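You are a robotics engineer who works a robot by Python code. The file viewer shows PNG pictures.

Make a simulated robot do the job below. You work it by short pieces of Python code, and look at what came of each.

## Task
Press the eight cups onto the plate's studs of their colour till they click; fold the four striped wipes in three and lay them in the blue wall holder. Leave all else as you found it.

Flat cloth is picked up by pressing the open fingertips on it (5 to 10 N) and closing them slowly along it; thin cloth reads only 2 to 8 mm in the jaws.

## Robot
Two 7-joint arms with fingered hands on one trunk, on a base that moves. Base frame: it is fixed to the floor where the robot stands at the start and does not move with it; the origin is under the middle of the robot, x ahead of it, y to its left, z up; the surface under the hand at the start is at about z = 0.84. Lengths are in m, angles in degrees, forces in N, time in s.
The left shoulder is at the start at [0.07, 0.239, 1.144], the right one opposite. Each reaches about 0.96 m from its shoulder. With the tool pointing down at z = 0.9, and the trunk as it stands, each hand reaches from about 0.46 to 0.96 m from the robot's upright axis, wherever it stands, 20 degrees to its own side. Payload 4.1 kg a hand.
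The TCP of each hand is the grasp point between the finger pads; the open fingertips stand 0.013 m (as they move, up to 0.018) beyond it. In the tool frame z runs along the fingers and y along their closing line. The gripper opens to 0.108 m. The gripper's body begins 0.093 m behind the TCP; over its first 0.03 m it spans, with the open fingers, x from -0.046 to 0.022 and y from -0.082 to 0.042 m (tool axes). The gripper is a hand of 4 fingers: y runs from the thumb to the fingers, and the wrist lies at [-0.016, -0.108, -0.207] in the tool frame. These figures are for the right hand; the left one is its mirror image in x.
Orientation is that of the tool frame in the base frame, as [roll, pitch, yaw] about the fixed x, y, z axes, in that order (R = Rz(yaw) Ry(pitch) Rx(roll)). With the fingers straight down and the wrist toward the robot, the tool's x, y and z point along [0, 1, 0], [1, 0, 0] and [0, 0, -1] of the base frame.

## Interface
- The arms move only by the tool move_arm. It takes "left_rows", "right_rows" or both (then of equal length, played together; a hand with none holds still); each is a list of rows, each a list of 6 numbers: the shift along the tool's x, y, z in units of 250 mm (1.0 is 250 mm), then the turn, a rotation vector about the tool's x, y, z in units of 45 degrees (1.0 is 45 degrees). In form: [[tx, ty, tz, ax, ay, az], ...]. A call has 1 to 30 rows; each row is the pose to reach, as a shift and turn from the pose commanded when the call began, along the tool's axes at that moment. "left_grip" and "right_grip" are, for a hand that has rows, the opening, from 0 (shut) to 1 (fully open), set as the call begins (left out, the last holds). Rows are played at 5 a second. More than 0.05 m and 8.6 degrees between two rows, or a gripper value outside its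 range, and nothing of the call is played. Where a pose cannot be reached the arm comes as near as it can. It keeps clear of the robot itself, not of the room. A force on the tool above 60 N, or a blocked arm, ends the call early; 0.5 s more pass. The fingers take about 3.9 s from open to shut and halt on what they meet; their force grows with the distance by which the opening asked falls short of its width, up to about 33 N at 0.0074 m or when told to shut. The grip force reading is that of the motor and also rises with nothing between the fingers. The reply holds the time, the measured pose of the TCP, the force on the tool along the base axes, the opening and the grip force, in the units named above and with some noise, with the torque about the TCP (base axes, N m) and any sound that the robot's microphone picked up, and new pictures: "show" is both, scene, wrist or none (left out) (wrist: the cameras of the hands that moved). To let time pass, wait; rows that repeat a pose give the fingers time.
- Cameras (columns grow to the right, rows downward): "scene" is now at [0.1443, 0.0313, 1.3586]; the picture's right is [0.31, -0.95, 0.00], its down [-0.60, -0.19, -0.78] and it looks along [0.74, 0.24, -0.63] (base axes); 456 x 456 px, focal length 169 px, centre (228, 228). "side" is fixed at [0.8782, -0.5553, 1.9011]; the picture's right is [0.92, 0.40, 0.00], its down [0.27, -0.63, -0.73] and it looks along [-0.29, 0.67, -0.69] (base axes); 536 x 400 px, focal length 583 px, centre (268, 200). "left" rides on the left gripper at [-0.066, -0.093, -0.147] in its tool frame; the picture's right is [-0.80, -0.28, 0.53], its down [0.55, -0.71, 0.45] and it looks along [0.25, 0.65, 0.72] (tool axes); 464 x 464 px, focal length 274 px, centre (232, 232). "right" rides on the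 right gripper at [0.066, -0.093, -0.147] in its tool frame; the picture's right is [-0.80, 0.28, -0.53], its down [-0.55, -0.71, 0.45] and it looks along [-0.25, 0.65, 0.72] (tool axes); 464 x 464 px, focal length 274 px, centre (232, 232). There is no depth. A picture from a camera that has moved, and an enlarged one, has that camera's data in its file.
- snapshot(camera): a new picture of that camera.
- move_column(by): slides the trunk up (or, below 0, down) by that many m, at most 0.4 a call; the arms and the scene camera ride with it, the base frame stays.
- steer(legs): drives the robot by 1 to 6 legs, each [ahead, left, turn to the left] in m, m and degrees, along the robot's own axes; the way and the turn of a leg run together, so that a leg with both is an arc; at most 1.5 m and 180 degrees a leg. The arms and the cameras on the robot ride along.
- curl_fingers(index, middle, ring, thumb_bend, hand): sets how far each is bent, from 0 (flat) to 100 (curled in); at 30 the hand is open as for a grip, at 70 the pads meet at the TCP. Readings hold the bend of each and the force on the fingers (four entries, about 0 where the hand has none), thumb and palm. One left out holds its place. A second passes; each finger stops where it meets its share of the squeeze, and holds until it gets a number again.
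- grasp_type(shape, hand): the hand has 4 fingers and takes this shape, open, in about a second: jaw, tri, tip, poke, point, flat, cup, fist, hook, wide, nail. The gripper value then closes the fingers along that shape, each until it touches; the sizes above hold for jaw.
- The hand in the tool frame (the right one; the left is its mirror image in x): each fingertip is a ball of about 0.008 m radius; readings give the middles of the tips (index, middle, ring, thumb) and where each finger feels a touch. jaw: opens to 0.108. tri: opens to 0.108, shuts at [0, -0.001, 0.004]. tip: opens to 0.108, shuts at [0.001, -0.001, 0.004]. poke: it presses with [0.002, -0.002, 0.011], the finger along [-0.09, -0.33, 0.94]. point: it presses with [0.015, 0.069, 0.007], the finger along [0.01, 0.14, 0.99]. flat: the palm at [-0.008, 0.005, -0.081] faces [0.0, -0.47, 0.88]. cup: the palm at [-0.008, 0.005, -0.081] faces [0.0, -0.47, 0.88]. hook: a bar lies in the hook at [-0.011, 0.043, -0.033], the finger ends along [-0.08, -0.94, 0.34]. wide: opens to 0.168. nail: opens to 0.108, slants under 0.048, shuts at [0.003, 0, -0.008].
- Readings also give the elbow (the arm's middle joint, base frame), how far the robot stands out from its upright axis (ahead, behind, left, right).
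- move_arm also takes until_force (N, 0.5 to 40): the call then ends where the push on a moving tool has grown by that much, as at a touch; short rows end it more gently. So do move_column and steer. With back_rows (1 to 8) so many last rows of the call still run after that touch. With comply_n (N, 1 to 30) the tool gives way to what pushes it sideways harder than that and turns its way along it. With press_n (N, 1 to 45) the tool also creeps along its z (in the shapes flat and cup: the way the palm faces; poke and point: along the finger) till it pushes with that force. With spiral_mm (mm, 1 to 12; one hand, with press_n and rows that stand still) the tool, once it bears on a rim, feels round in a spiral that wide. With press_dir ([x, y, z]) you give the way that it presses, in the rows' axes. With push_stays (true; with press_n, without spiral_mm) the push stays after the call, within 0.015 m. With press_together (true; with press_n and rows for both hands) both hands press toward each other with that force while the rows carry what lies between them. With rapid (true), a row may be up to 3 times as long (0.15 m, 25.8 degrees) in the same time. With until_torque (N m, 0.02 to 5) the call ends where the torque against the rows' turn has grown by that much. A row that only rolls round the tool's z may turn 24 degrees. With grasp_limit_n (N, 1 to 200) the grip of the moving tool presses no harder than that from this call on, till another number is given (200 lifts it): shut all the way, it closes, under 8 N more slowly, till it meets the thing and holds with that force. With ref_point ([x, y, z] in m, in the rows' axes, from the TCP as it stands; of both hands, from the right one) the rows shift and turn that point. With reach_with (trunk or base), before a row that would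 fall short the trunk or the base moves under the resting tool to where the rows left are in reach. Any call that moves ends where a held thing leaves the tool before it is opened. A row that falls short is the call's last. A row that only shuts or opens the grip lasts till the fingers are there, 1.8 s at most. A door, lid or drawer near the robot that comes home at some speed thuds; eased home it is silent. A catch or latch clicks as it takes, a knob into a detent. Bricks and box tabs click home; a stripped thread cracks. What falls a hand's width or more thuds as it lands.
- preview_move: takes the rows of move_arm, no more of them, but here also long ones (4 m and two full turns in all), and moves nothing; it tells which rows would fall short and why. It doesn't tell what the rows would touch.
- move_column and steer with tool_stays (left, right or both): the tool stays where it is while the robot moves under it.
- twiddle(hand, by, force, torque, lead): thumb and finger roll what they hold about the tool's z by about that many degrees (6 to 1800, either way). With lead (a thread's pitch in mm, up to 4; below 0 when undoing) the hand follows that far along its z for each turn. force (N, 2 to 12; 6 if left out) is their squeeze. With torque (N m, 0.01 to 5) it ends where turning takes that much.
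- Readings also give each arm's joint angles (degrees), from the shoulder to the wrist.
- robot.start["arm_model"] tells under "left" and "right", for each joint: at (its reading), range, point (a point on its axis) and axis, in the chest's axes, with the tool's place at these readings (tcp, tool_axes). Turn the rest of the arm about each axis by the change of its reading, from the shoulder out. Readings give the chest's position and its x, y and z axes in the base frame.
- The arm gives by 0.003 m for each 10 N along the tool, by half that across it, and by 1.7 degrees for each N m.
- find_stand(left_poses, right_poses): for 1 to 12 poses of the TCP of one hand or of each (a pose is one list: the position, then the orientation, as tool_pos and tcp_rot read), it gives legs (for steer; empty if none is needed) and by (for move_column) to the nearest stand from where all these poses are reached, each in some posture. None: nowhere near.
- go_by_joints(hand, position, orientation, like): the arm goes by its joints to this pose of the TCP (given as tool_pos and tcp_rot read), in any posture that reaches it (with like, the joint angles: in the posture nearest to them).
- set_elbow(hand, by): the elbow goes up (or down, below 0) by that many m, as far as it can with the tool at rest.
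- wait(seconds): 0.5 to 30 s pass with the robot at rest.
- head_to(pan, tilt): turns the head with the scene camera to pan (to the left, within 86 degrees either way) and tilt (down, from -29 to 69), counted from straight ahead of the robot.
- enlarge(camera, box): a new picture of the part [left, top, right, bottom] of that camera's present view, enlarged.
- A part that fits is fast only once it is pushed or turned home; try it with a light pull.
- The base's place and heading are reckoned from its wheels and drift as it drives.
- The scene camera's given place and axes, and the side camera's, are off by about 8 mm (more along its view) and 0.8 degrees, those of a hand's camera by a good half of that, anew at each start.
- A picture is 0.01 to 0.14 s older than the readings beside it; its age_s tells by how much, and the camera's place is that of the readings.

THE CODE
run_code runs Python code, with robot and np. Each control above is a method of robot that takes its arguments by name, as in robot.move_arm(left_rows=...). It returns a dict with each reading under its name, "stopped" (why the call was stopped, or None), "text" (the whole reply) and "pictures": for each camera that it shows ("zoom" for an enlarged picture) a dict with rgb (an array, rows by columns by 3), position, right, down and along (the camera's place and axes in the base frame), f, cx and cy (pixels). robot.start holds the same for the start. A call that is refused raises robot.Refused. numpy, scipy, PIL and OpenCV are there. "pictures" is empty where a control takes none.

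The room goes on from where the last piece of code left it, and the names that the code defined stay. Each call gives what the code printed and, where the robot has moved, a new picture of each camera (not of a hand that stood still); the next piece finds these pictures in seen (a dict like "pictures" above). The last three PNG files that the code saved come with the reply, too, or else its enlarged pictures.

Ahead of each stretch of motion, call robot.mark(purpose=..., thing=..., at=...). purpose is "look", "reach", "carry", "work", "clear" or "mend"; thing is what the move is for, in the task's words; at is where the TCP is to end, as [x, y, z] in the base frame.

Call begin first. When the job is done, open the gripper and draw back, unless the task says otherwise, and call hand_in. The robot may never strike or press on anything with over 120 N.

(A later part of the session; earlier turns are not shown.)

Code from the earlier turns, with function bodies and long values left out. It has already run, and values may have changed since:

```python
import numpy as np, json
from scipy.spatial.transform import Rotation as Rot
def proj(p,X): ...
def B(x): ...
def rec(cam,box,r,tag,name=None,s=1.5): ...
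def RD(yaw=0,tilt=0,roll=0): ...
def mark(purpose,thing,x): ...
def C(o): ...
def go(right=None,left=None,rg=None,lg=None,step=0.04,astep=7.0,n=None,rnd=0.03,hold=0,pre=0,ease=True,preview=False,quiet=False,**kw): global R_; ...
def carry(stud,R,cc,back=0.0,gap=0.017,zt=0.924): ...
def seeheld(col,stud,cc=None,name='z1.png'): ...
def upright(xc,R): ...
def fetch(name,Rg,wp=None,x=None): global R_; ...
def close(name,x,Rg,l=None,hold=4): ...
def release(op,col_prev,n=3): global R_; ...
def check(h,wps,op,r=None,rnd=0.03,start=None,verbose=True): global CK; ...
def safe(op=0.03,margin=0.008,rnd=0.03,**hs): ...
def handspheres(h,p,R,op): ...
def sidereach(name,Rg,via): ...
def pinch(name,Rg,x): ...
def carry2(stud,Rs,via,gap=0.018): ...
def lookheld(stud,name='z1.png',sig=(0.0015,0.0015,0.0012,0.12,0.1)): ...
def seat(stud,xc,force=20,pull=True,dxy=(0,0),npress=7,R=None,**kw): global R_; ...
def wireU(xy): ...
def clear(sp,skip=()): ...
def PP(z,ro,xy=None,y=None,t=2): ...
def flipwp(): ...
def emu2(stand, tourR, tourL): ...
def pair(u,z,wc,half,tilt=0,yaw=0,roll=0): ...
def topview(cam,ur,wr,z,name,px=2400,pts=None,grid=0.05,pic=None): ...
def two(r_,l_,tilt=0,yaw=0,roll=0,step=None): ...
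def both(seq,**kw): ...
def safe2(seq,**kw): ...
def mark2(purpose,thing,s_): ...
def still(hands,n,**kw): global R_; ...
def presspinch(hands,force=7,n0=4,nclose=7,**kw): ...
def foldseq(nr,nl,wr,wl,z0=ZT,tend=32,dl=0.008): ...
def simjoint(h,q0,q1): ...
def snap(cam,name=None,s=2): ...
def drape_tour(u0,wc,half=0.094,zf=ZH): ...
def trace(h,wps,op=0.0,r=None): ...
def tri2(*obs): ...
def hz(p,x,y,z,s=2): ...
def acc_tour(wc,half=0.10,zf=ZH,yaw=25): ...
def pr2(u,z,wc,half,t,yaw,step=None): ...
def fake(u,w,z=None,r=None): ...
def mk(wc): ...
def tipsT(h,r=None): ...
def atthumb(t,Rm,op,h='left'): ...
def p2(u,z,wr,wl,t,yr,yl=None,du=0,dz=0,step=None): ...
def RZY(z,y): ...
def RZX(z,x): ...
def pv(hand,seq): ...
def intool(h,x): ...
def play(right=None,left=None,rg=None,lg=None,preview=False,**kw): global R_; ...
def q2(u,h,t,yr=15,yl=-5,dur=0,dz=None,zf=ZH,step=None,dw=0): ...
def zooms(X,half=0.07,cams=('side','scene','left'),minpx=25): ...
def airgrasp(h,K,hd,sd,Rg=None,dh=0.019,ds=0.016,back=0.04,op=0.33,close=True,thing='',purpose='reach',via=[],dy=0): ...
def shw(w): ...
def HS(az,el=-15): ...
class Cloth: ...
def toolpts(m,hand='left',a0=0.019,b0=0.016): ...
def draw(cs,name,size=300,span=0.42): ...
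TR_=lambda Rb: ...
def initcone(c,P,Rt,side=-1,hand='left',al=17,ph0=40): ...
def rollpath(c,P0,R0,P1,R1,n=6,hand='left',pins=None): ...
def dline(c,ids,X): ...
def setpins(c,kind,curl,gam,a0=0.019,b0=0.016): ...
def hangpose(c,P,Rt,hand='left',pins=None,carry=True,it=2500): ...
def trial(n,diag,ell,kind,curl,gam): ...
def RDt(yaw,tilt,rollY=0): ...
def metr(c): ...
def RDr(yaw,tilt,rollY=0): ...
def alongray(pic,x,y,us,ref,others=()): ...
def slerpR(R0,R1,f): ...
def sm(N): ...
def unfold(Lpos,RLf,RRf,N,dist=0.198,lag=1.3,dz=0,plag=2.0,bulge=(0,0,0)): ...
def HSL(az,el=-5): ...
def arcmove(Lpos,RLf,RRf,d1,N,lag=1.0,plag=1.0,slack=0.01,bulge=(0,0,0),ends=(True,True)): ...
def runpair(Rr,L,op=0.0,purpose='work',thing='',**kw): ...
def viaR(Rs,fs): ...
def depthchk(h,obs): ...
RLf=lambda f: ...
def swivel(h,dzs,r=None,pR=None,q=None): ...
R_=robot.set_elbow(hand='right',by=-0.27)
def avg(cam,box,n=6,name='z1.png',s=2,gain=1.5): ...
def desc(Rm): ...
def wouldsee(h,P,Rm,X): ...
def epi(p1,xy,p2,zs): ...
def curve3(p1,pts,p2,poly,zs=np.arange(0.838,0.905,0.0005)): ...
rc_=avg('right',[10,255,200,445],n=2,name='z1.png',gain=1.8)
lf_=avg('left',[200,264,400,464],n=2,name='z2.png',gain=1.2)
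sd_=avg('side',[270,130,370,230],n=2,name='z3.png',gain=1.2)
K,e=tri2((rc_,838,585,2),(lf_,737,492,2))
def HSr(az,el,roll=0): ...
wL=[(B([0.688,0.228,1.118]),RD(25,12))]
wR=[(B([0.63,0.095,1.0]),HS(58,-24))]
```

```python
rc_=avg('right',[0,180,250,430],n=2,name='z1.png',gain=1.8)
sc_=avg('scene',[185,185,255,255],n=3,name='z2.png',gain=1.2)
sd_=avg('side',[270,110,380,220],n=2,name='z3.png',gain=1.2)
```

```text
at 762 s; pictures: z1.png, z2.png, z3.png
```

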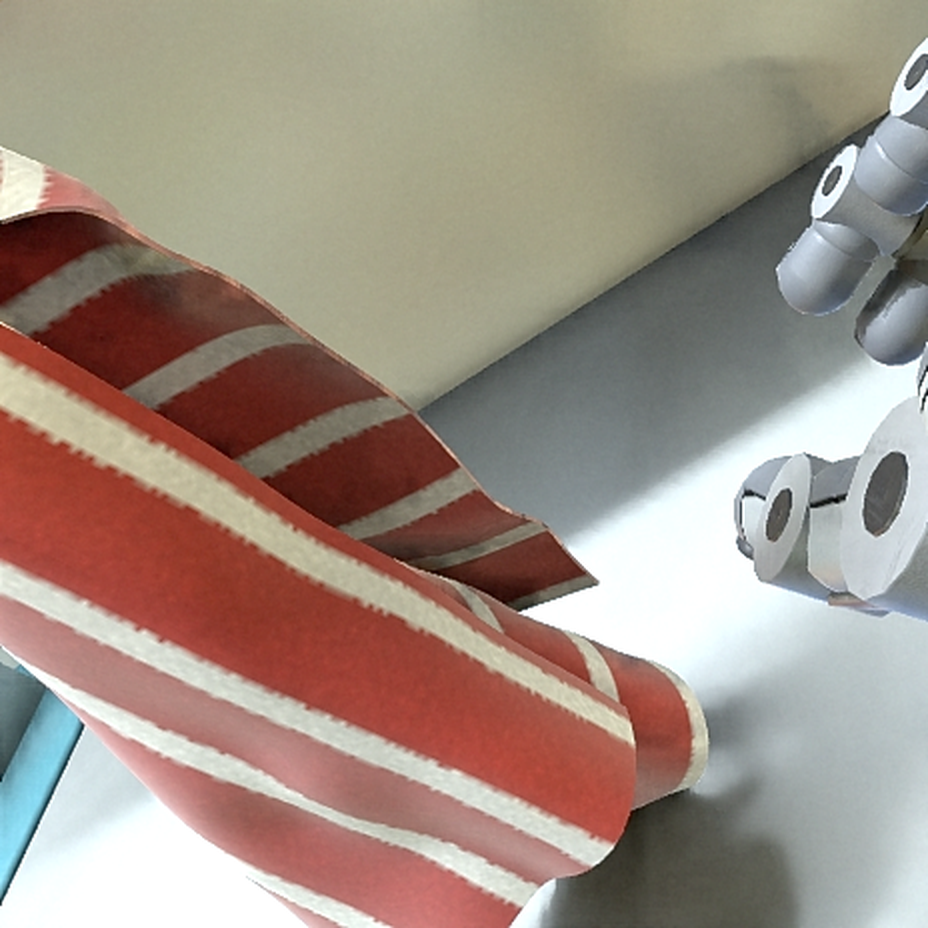

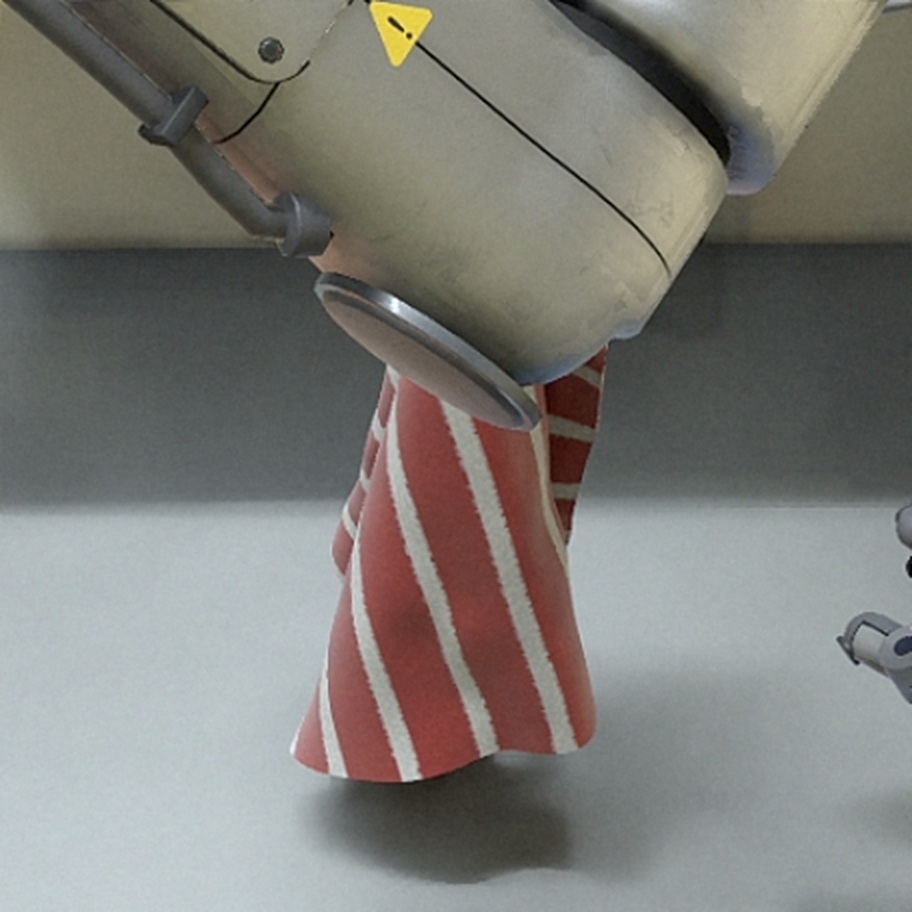

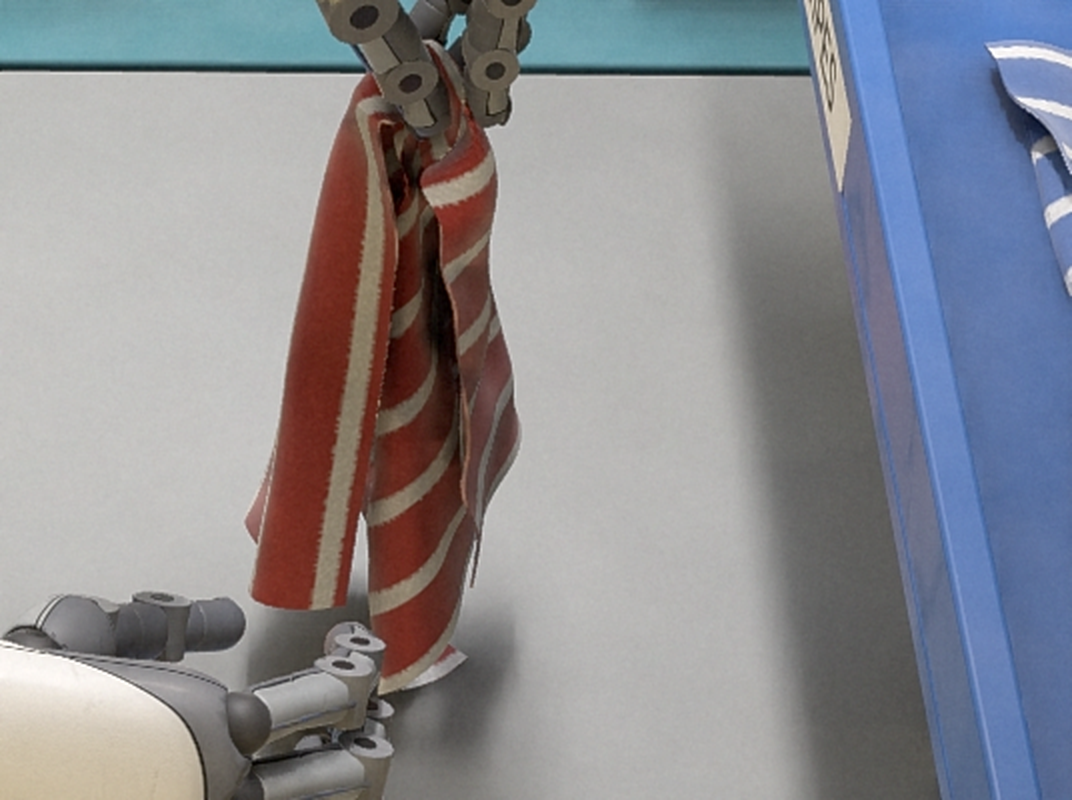

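```python
lf_=avg('left',[270,290,400,420],n=2,name='z1.png',gain=1.4)
K,e=tri2((rc_,598,583,2),(sd_,473,587,2)); print('B',K,e)
for nm,a,b in[('st8',(538,520),(473,527)),('st7',(465,470),(463,478)),('st6',(410,405),(462,420)),('st5',(300,333),(457,350)),('D',(634,715),(347,605)),('lobe',(706,750),(382,692))]:
    print(nm,tri2((rc_,*a,2),(sd_,*b,2)))
print(proj(C(lf_),B(K))*2)
```

```text
B [0.698 0.206 0.925] [0.002, 0.002]
st8 (array([0.696, 0.2  , 0.958]), [0.002, 0.002])
st7 (array([0.692, 0.197, 0.985]), [0.0002, 0.0002])
st6 (array([0.69 , 0.192, 1.011]), [0.0019, 0.0019])
st5 (array([0.687, 0.192, 1.041]), [0.001, 0.001])
D (array([0.655, 0.197, 0.923]), [0.0032, 0.0032])
lobe (array([0.669, 0.206, 0.876]), [0.0018, 0.0018])
[670.323  518.8525]
at 762 s; pictures: z1.png
```

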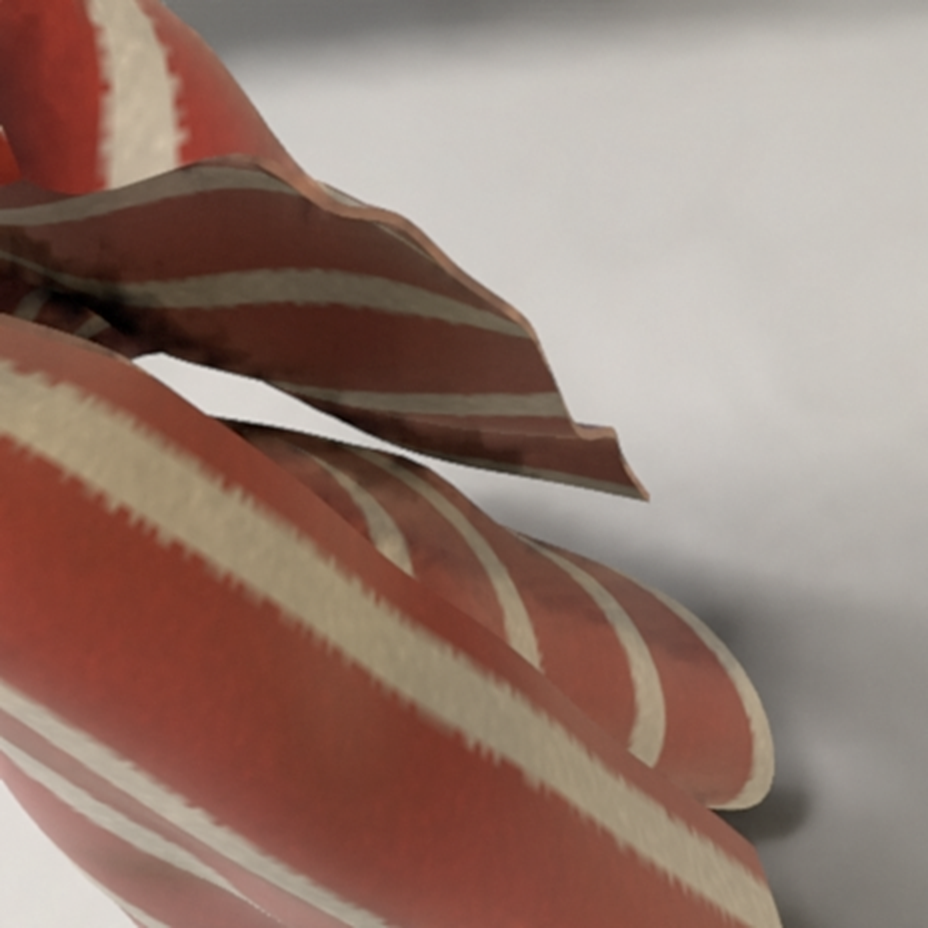

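```python
print('B',tri2((rc_,598,583,2),(sd_,473,587,2),(lf_,648,499,2)),tri2((rc_,598,583,2),(lf_,648,499,2)))
print('st8',tri2((rc_,538,520,2),(lf_,610,430,2)),'st7',tri2((rc_,465,470,2),(lf_,567,405,2)),'st6',tri2((rc_,410,405,2),(lf_,532,330,2)))
zz=np.arange(0.85,1.0,0.0005)
print('edge'); curve3(rc_,[(585,588),(560,596),(525,608)],lf_,[(648,499),(560,483),(470,465),(400,447),(330,415),(270,380)],zs=zz)
print('lobe st9',tri2((rc_,697,740,2),(lf_,762,770,2)),'st8',tri2((rc_,600,690,2),(lf_,650,740,2)))
print('lobe st8'); curve3(rc_,[(575,635),(595,660),(605,695)],lf_,[(530,540),(590,580),(630,640),(650,700),(645,760)],zs=zz)
print('lobe st7'); curve3(rc_,[(465,592),(490,625)],lf_,[(400,465),(460,510),(505,580),(527,660)],zs=zz)
print('lobe st7 side'); curve3(sd_,[(375,603),(410,590),(440,560),(458,520)],lf_,[(530,540),(590,580),(630,640),(650,700),(645,760)],zs=zz)
print('lobe st6 side'); curve3(sd_,[(372,515),(410,495),(440,465),(455,435)],lf_,[(400,465),(460,510),(505,580),(527,660)],zs=zz)
```

```text
B (array([0.7  , 0.208, 0.924]), [0.0026, 0.0019, 0.0015]) (array([0.703, 0.21 , 0.919]), [0.0009, 0.0009])
st8 (array([0.703, 0.205, 0.95 ]), [0.001, 0.001]) st7 (array([0.695, 0.201, 0.982]), [0.001, 0.001]) st6 (array([0.696, 0.197, 1.006]), [0.0013, 0.0013])
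edge
   (585, 588) [0.702 0.212 0.92 ] 0.8
   (560, 596) [0.703 0.22  0.922] 1.3
   (525, 608) [0.705 0.232 0.923] 0.4
lobe st9 (array([0.677, 0.211, 0.869]), [0.0003, 0.0003]) st8 (array([0.673, 0.214, 0.913]), [0.0015, 0.0015])
lobe st8
   (575, 635) [0.693 0.219 0.916] 12.3
   (595, 660) [0.696 0.225 0.899] 3.0
   (605, 695) [0.678 0.217 0.905] 1.2
lobe st7
   (465, 592) [0.691 0.226 0.952] 3.6
   (490, 625) [0.7   0.239 0.929] 0.6
lobe st7 side
   (375, 603) [0.666 0.216 0.91 ] 26.1
   (410, 590) [0.678 0.213 0.92 ] 1.3
   (440, 560) [0.688 0.216 0.931] 1.5
   (458, 520) [0.693 0.22  0.945] 32.6
lobe st6 side
   (372, 515) [0.664 0.22  0.948] 78.3
   (410, 495) [0.676 0.217 0.959] 0.6
   (440, 465) [0.686 0.22  0.97 ] 1.1
   (455, 435) [0.691 0.225 0.979] 16.8
at 762 s; pictures: none, as the robot has not moved
```

```python
wL=[(B([0.665,0.22,1.22]),RD(25,12)),(B([0.66,0.21,1.51]),RD(25,12))]
wR=[(B([0.63,0.09,1.10]),HS(66,-21)),(B([0.675,0.125,1.337]),HS(88,-8))]
if safe(op=0.026,left=wL,right=wR):
    mark('carry','red wipe',[0.66,0.21,1.51]); go(left=wL,right=wR,step=0.028,astep=5,rg=0.23,rnd=0.06)
```

```text
left arm (0.2143, 'holder lip', [0.684, 0.226, 1.137]) hand (0.0525, 'holder lip', [0.684, 0.226, 1.137]) ikerr 0.0 q [ 141.   39. -101.   95.   94.  -87.  102.]
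right arm (0.0968, 'cups', [0.631, 0.094, 1.019]) hand (0.0852, 'holder lip', [0.657, 0.111, 1.244]) ikerr 0.0 q [ 56.  68. -58. 118.  21. -11. 147.]
t=766.2 stopped=None
 right: T=[0.6738 0.1266 1.3369] y=[ 0.999 -0.035  0.004] z=[ 0.035  0.989 -0.146] F=[ 0.4 -4.1  1.1] open=0.024 gf=0.0 ff=[0.1, 0.1, 0.0, 0.1, 0.0, 0.1] q=[ 55.  68. -56. 120.  24. -12. 144.]
 left: T=[0.6588 0.2117 1.5097] y=[0.887 0.41  0.211] z=[ 0.193  0.087 -0.977] F=[-2.2  0.5  0.7] open=0.0 gf=15.2 ff=[0.0, 0.0, 0.0, 0.0, 0.0, 0.0] q=[ 142.   39. -101.   96.   94.  -87.  102.]
at 766 s; pictures: scene, right, left, side
```

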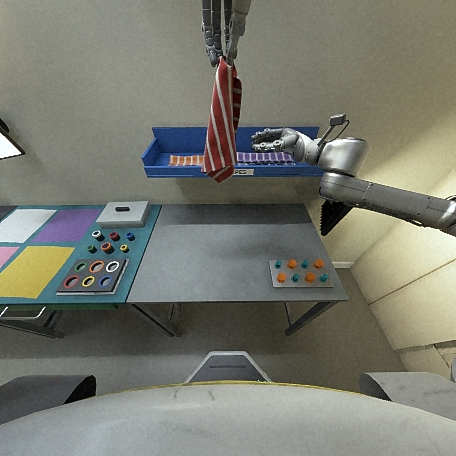

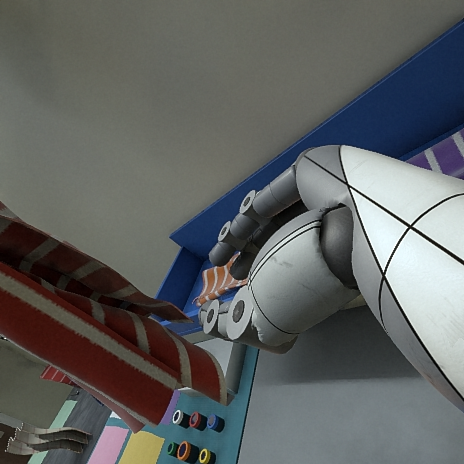

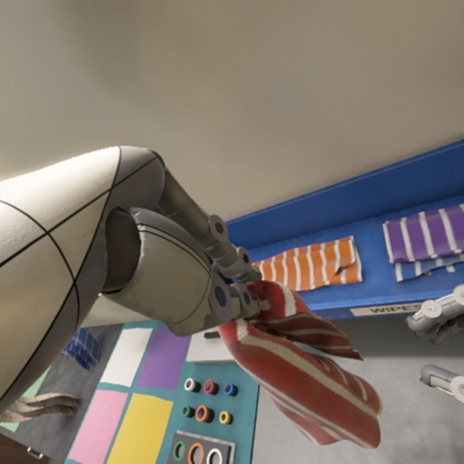

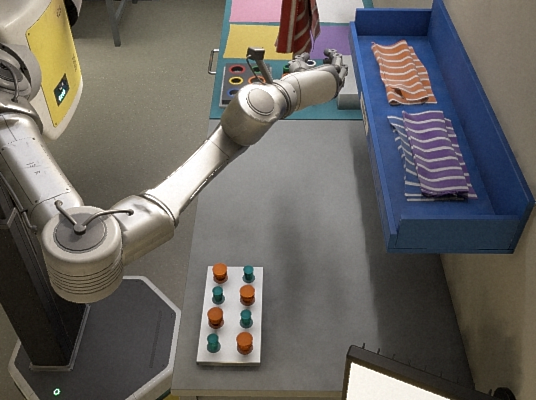

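```python
rc_=avg('right',[40,170,280,410],n=2,name='z1.png',gain=1.6)
lf_=avg('left',[270,290,400,420],n=2,name='z2.png',gain=1.4)
sd_=avg('side',[260,0,380,120],n=2,name='z3.png',gain=1.2)
```

```text
at 767 s; pictures: z1.png, z2.png, z3.png
```

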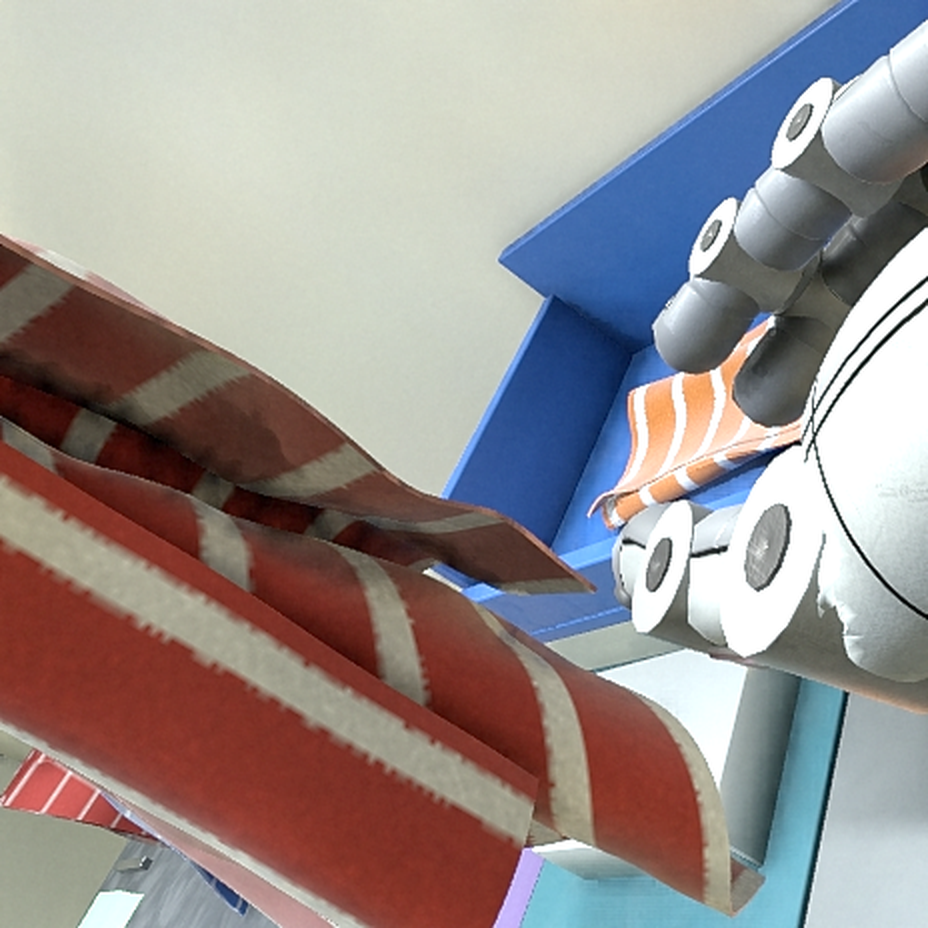

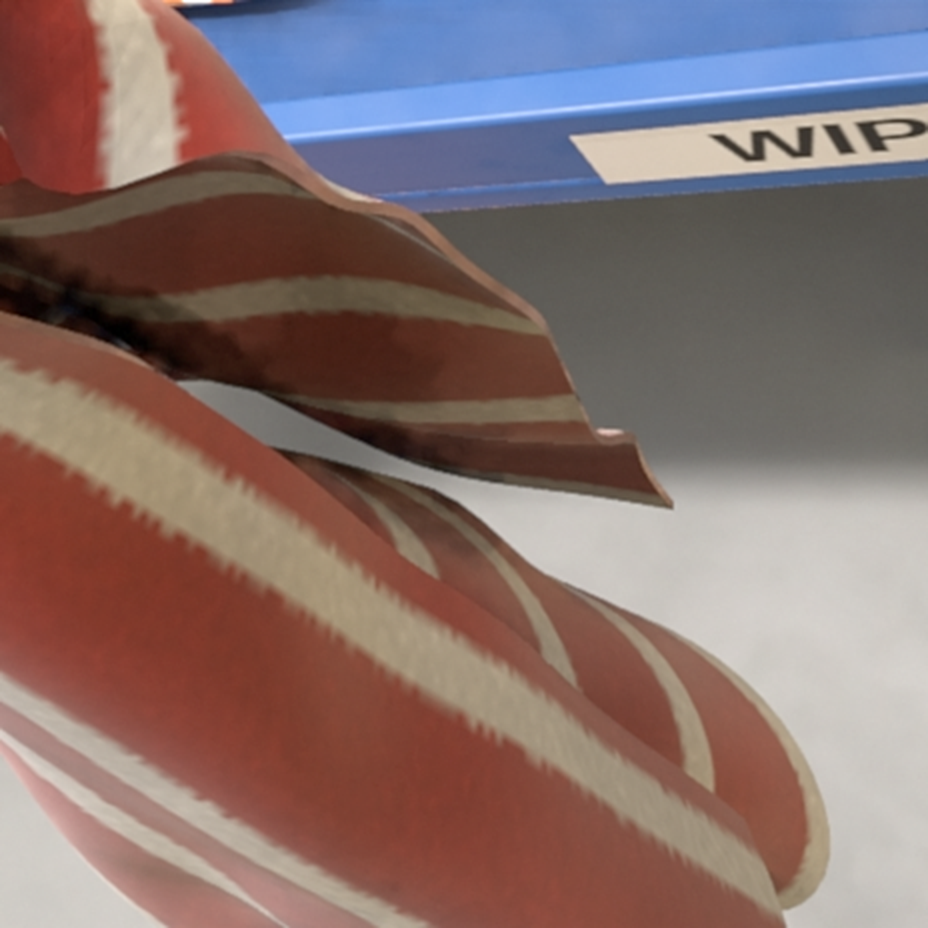

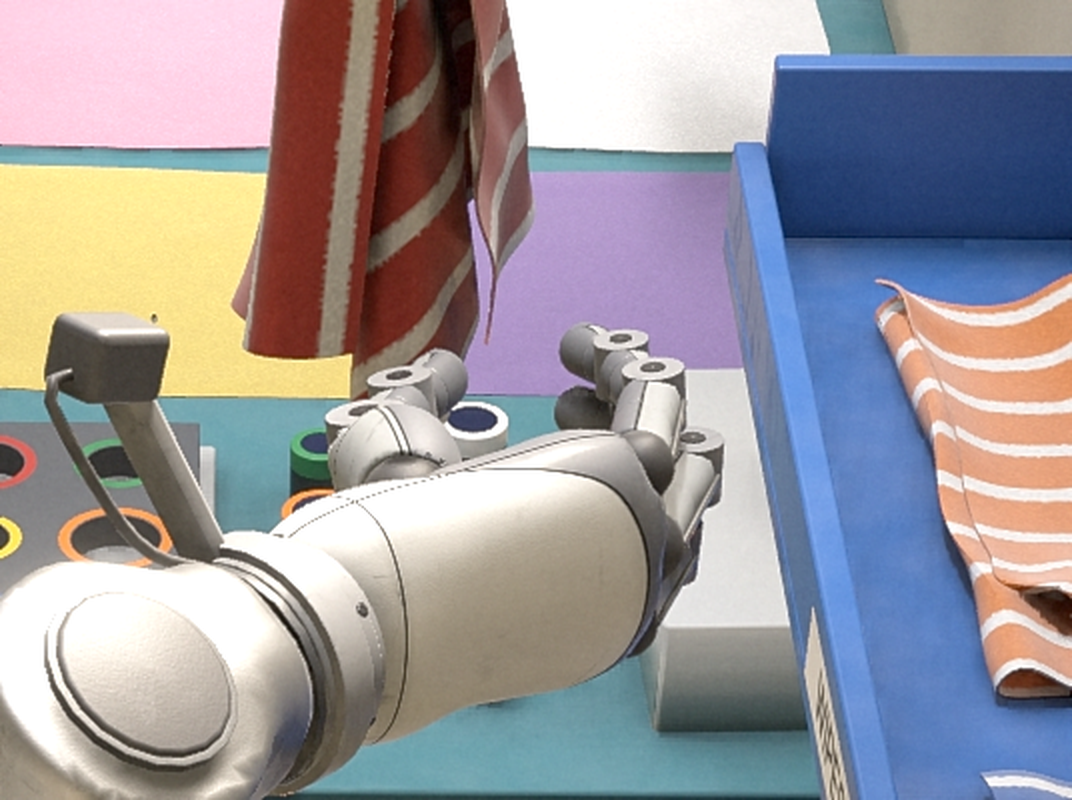

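```python
print('B',tri2((rc_,596,592,2),(sd_,487,343,2),(lf_,672,507,2)),tri2((rc_,596,592,2),(lf_,672,507,2)))
print('st8',tri2((rc_,497,515,2),(lf_,628,433,2)),'st7',tri2((rc_,368,458,2),(lf_,582,407,2)),'st6',tri2((rc_,230,360,2),(lf_,545,330,2)))
zz=np.arange(1.25,1.4,0.0005)
print('edge'); curve3(rc_,[(560,593),(520,594),(490,585),(440,562)],lf_,[(672,507),(580,490),(480,477),(400,458),(330,425),(280,395)],zs=zz)
print('lobe st8'); curve3(rc_,[(500,630),(540,670),(565,740),(575,820)],lf_,[(585,597),(640,650),(680,720),(700,780)],zs=zz)
print('lobe st7'); curve3(rc_,[(350,555),(380,600),(400,680)],lf_,[(405,492),(470,540),(525,610),(565,675)],zs=zz)
print(tipsT('right'))
```

```text
B (array([0.67 , 0.19 , 1.315]), [0.0024, 0.0023, 0.0007]) (array([0.672, 0.191, 1.311]), [0.0002, 0.0002])
st8 (array([0.673, 0.188, 1.341]), [0.0002, 0.0002]) st7 (array([0.666, 0.185, 1.371]), [0.0, 0.0]) st6 (array([0.664, 0.179, 1.403]), [0.0002, 0.0002])
edge
   (560, 593) [0.675 0.209 1.31 ] 0.1
   (520, 594) [0.682 0.238 1.306] 1.0
   (490, 585) [0.677 0.23  1.318] 1.7
   (440, 562) [0.669 0.216 1.337] 0.5
lobe st8
   (500, 630) [0.657 0.199 1.325] 11.4
   (540, 670) [0.654 0.199 1.313] 0.7
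   (565, 740) [0.643 0.194 1.304] 0.8
   (575, 820) [0.632 0.199 1.292] 64.9
lobe st7
   (350, 555) [0.659 0.211 1.357] 1.4
   (380, 600) [0.651 0.203 1.35 ] 2.7
   (400, 680) [0.639 0.201 1.339] 26.9
[[0.6939 0.1319 1.3445]
 [0.6938 0.1293 1.327 ]
 [0.6937 0.1221 1.3098]
 [0.6529 0.1301 1.3347]]
at 767 s; pictures: none, as the robot has not moved
```

```python
G=np.array([0.678,0.206,1.330]); Rg=HS(88,-8)
wR=[(B([0.677,0.165,1.333]),Rg),(B(G),Rg,0.014)]
if safe(op=0.026,right=wR,rnd=0.01):
    mark('reach','red wipe',G); go(right=wR,step=0.025,rnd=0.01)
    rc_=avg('right',[130,200,290,360],n=2,name='z1.png',gain=1.6)
    lf_=avg('left',[300,290,430,420],n=2,name='z2.png',gain=1.4)
    sd_=avg('side',[275,0,345,70],n=2,name='z3.png',gain=1.2)
```

```text
right arm (0.2106, 'holder lip', [0.678, 0.206, 1.33]) hand (0.1098, 'holder lip', [0.678, 0.206, 1.33]) ikerr 0.0 q [ 58.  55. -57. 118.  19. -22. 144.]
t=768.6 stopped=None
 right: T=[0.6773 0.2059 1.3305] y=[ 0.999 -0.033  0.   ] z=[ 0.033  0.99  -0.134] F=[-0.2 -2.7  0.8] open=0.024 gf=0.0 ff=[0.0, 0.1, 0.0, 0.0, 0.0, 0.0] q=[ 57.  56. -57. 118.  18. -22. 146.]
at 769 s; pictures: scene, right, side, z1.png, z2.png, z3.png
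```

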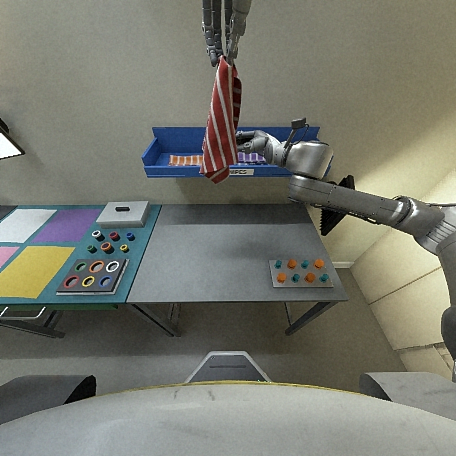

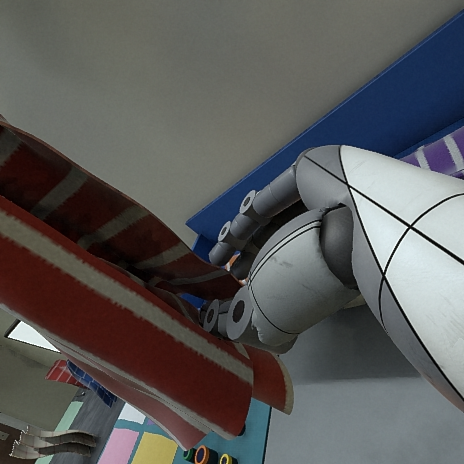

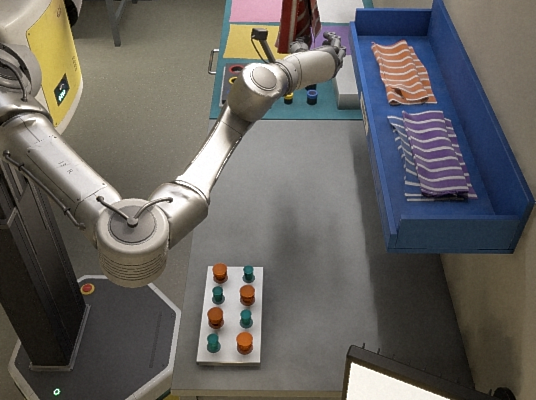

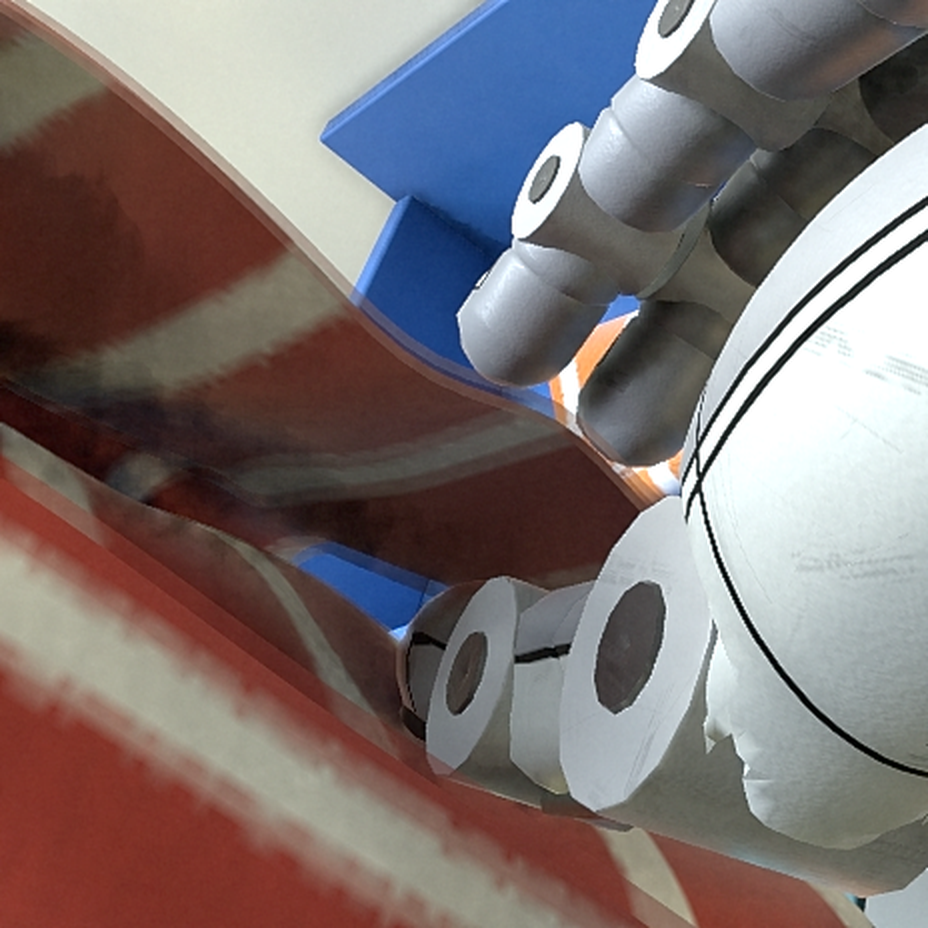

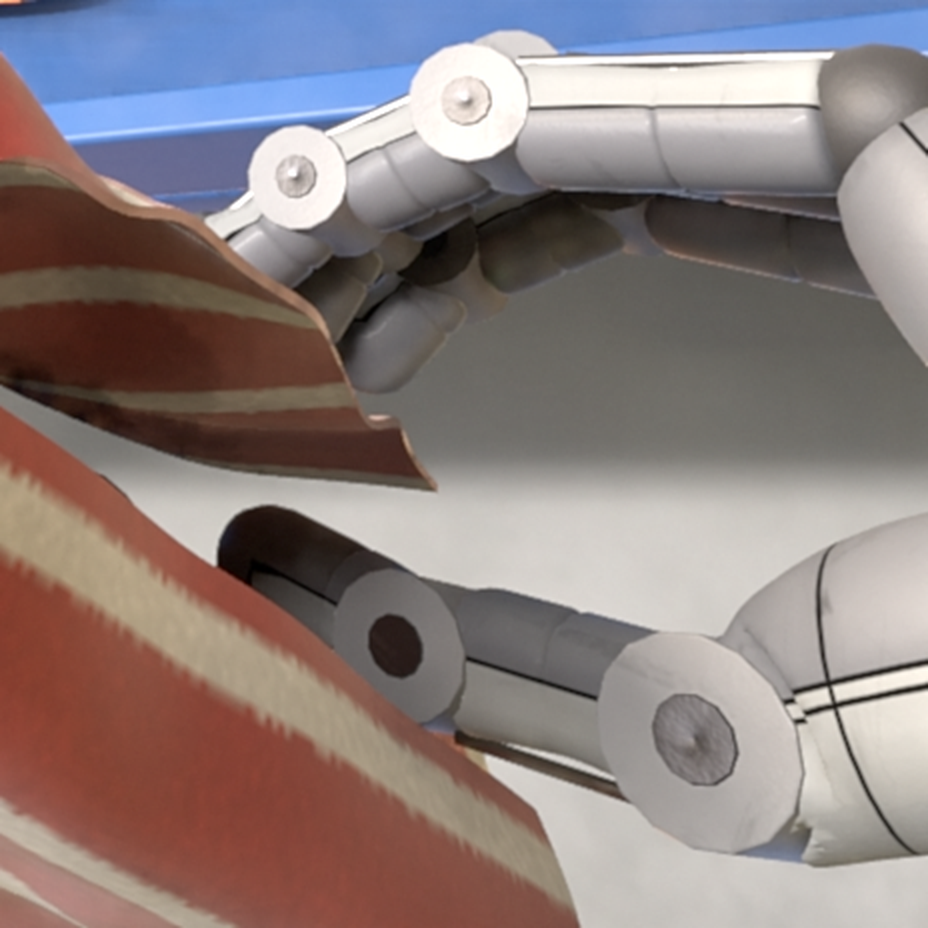

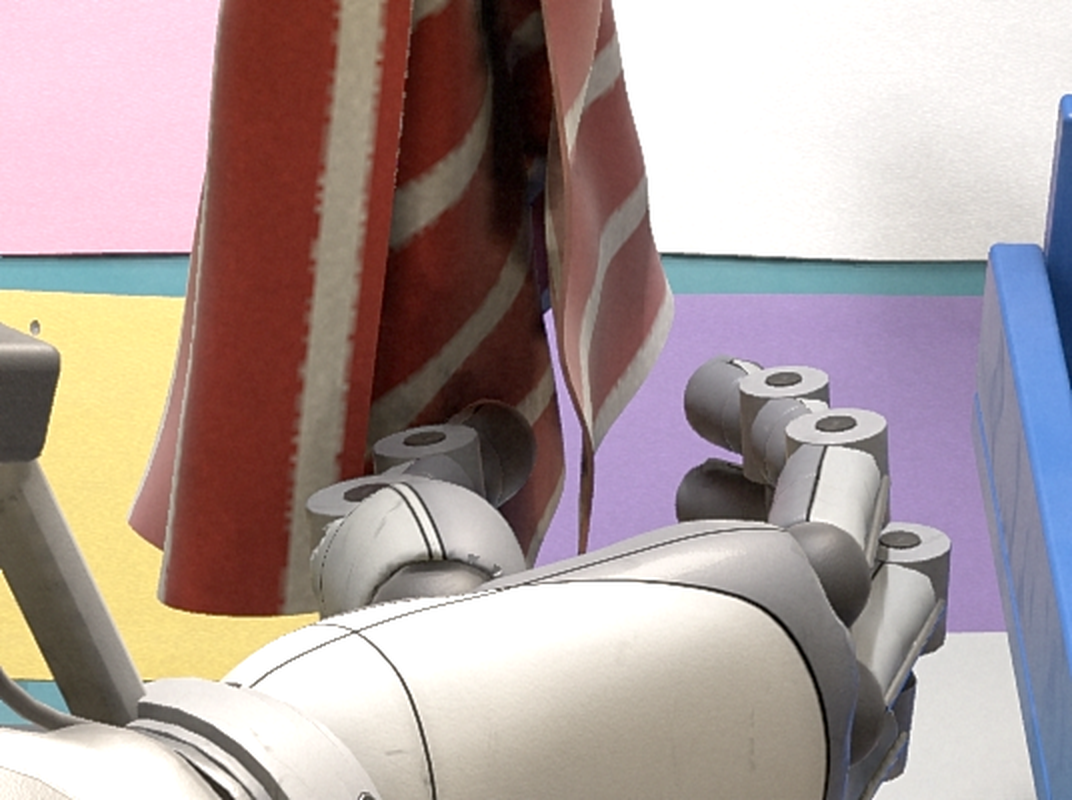

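```python
G2=G+[-0.005,0.002,0]
mark('reach','red wipe',G2); go(right=[(B(G2),Rg)],n=2,ease=False,hold=3,rg=0.0)
rc_=avg('right',[130,200,290,360],n=1,name='z1.png',gain=1.6)
lf_=avg('left',[300,290,430,420],n=1,name='z2.png',gain=1.4)
sd_=avg('side',[275,0,345,70],n=1,name='z3.png',gain=1.2)
```

```text
t=770.8 stopped=None
 right: T=[0.6729 0.2078 1.3302] y=[ 0.999 -0.033  0.   ] z=[ 0.033  0.989 -0.143] F=[ 0.5 -2.2  1.3] open=0.0 gf=10.5 ff=[0.0, 0.1, 0.0, 0.0, 0.1, 0.0] q=[ 58.  56. -57. 119.  18. -23. 146.]
  [right_mean force]: [1.39, -1.89, 1.04]
at 772 s; pictures: scene, right, side, z1.png, z2.png, z3.png
```

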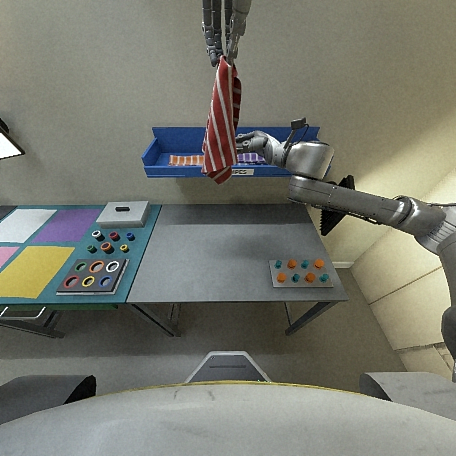

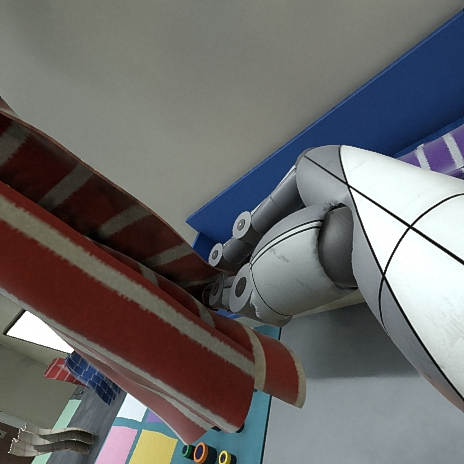

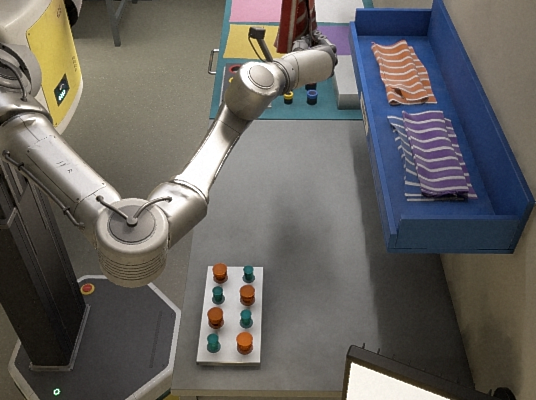

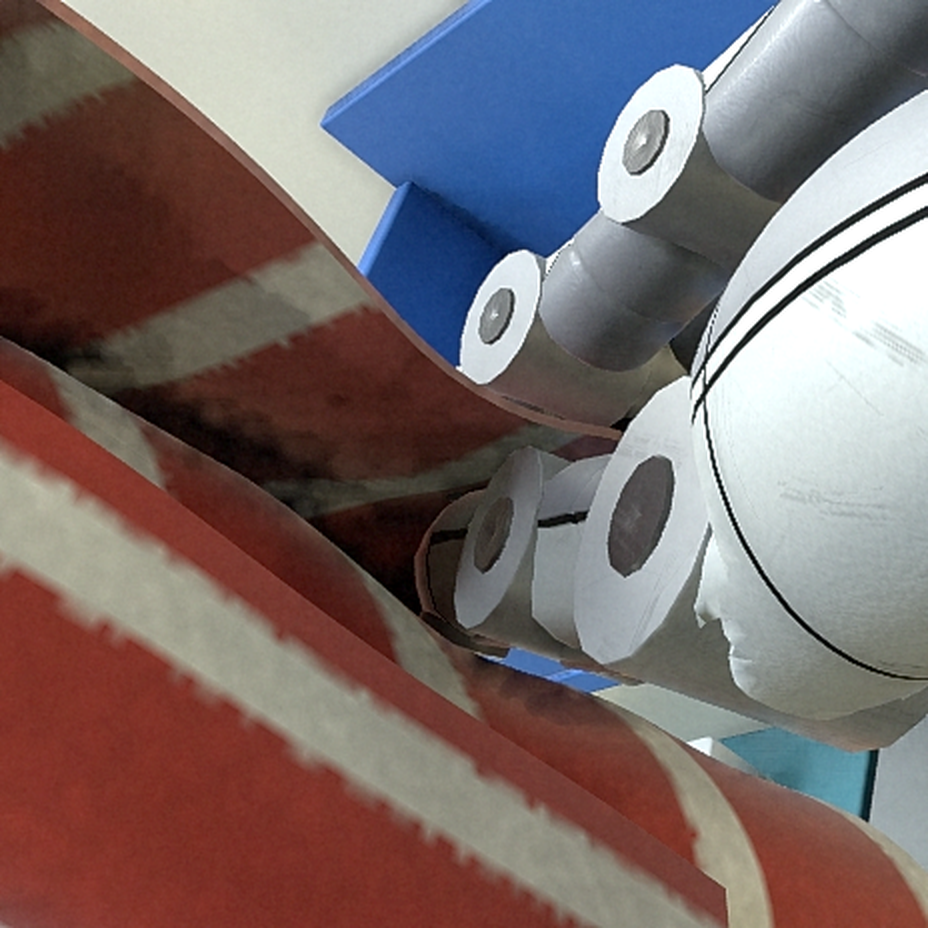

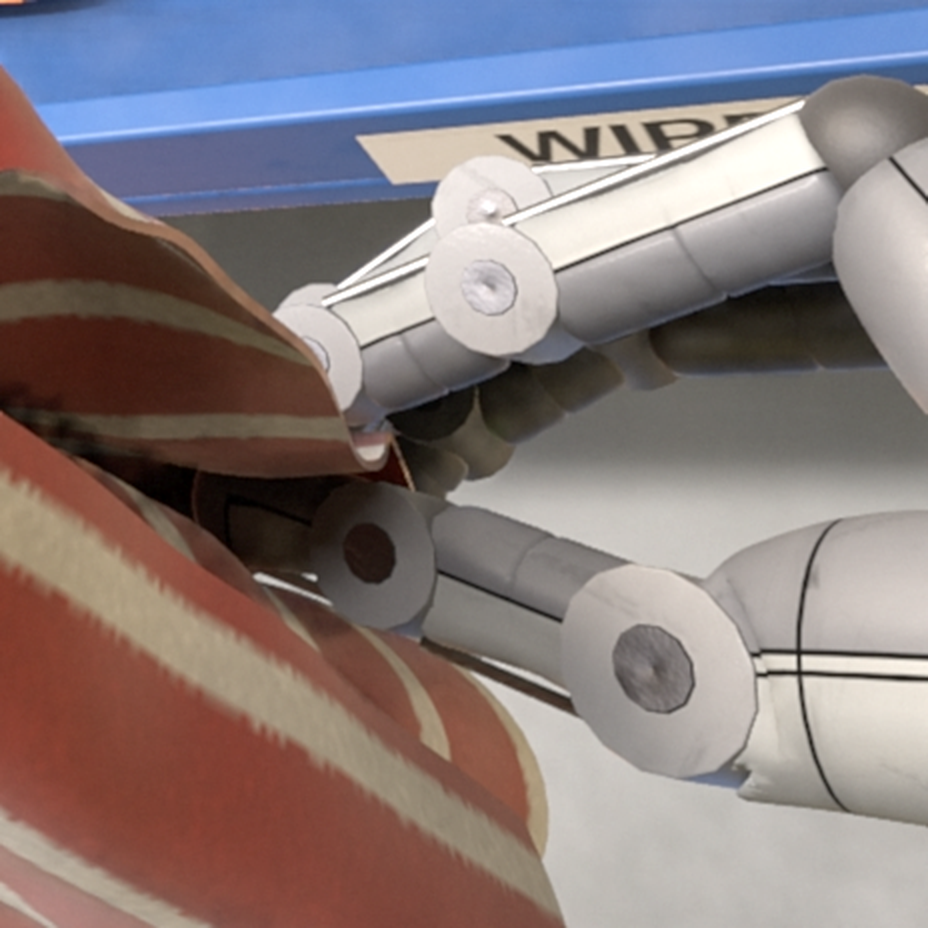

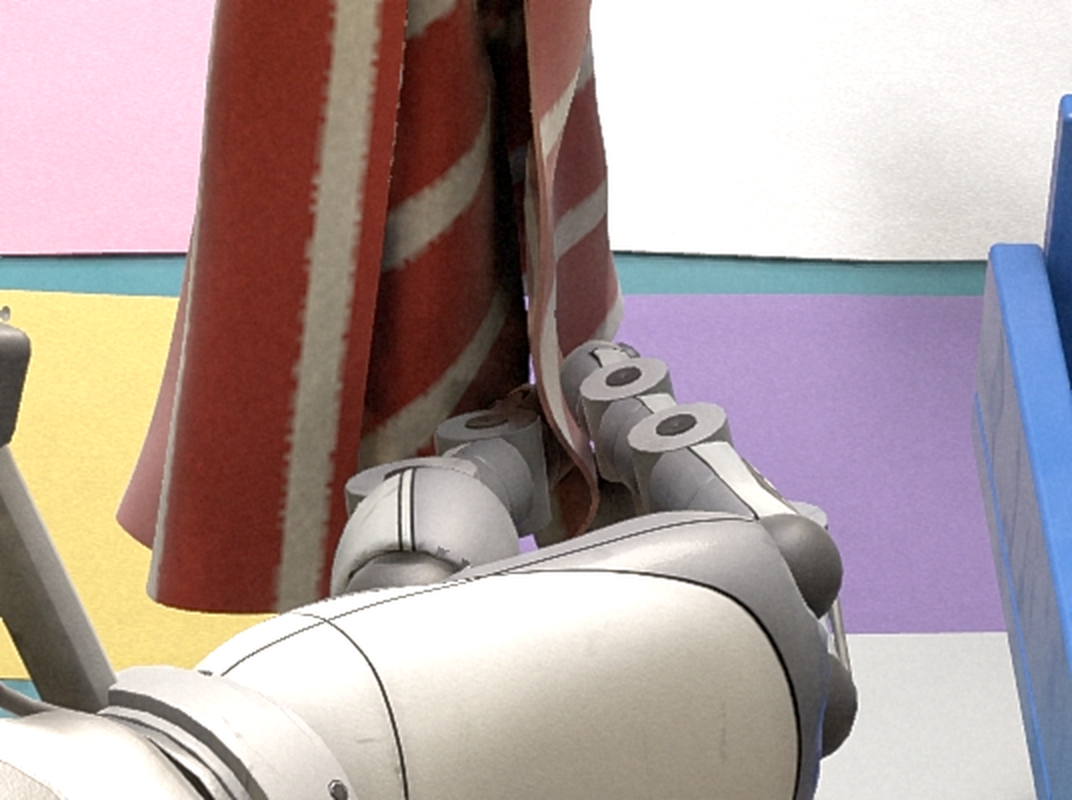

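```python
Rr,L=arcmove([0.665,0.255,1.48],HSL(-80,-45),RD(20,8),[0.012,-0.172,0.0],14,lag=1.0,plag=1.0,slack=0.004)
print(play(right=Rr,left=L,preview=True).split('\n')[0])
print(np.array([np.linalg.norm(a[0]-b[0]) for a,b in zip(Rr,L)]).round(3))
runpair(Rr,L,thing='red wipe')
```

```text
every row is in reach
[0.179 0.178 0.176 0.175 0.174 0.173 0.172 0.172 0.172 0.172 0.172 0.172 0.172 0.172]
right arm (0.2215, 'holder lip', [0.674, 0.191, 1.331]) hand (0.1203, 'holder lip', [0.674, 0.191, 1.331]) ikerr 0.0 q [ 136.   66. -106.  107.  100.  -52.   50.]
left arm (0.4084, 'wall', [0.665, 0.255, 1.48]) hand (0.2712, 'holder lip', [0.665, 0.255, 1.48]) ikerr 0.0 q [121.  70. -93. 118.  81. -43. 114.]
t=774.9 stopped=None
 right: T=[0.677  0.0843 1.4803] y=[0.932 0.335 0.136] z=[ 0.127  0.048 -0.991] F=[-0.5  0.5 -1.1] open=0.0 gf=14.6 ff=[0.0, 0.1, 0.0, 0.1, 0.0, 0.0] q=[ 145.   64. -118.  107.  106.  -45.   48.]
 left: T=[0.6648 0.2569 1.4798] y=[ 0.985  0.173 -0.007] z=[ 0.117 -0.697 -0.707] F=[ 0.9  1.3 -1.2] open=0.0 gf=14.7 ff=[0.0, 0.1, 0.0, 0.1, 0.0, 0.0] q=[122.  70. -92. 118.  82. -44. 115.]
at 775 s; pictures: scene, right, left, side
```

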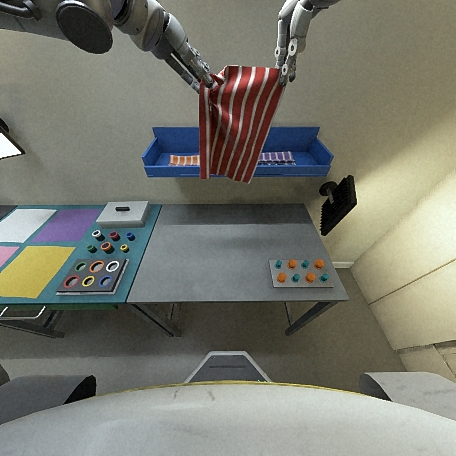

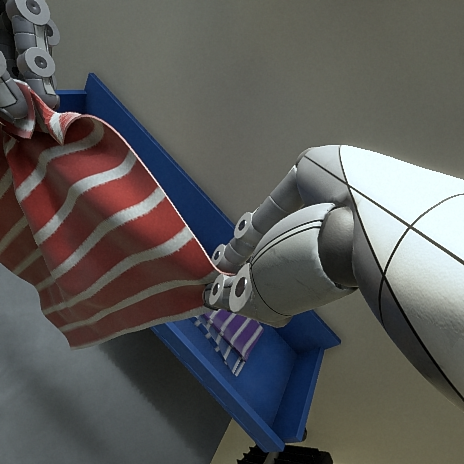

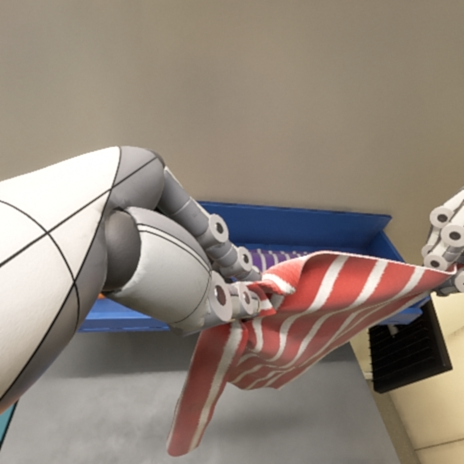

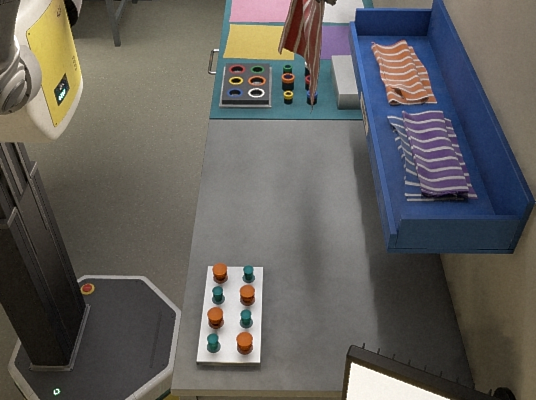

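```python
sc_=rec('scene',[170,30,330,190],R_,'s','z1.png',2)
lf_=rec('left',[184,184,464,464],R_,'s','z2.png',2)
rc_=rec('right',[0,130,300,430],R_,'s','z3.png',2)
```

```text
at 778 s; pictures: z1.png, z2.png, z3.png
```

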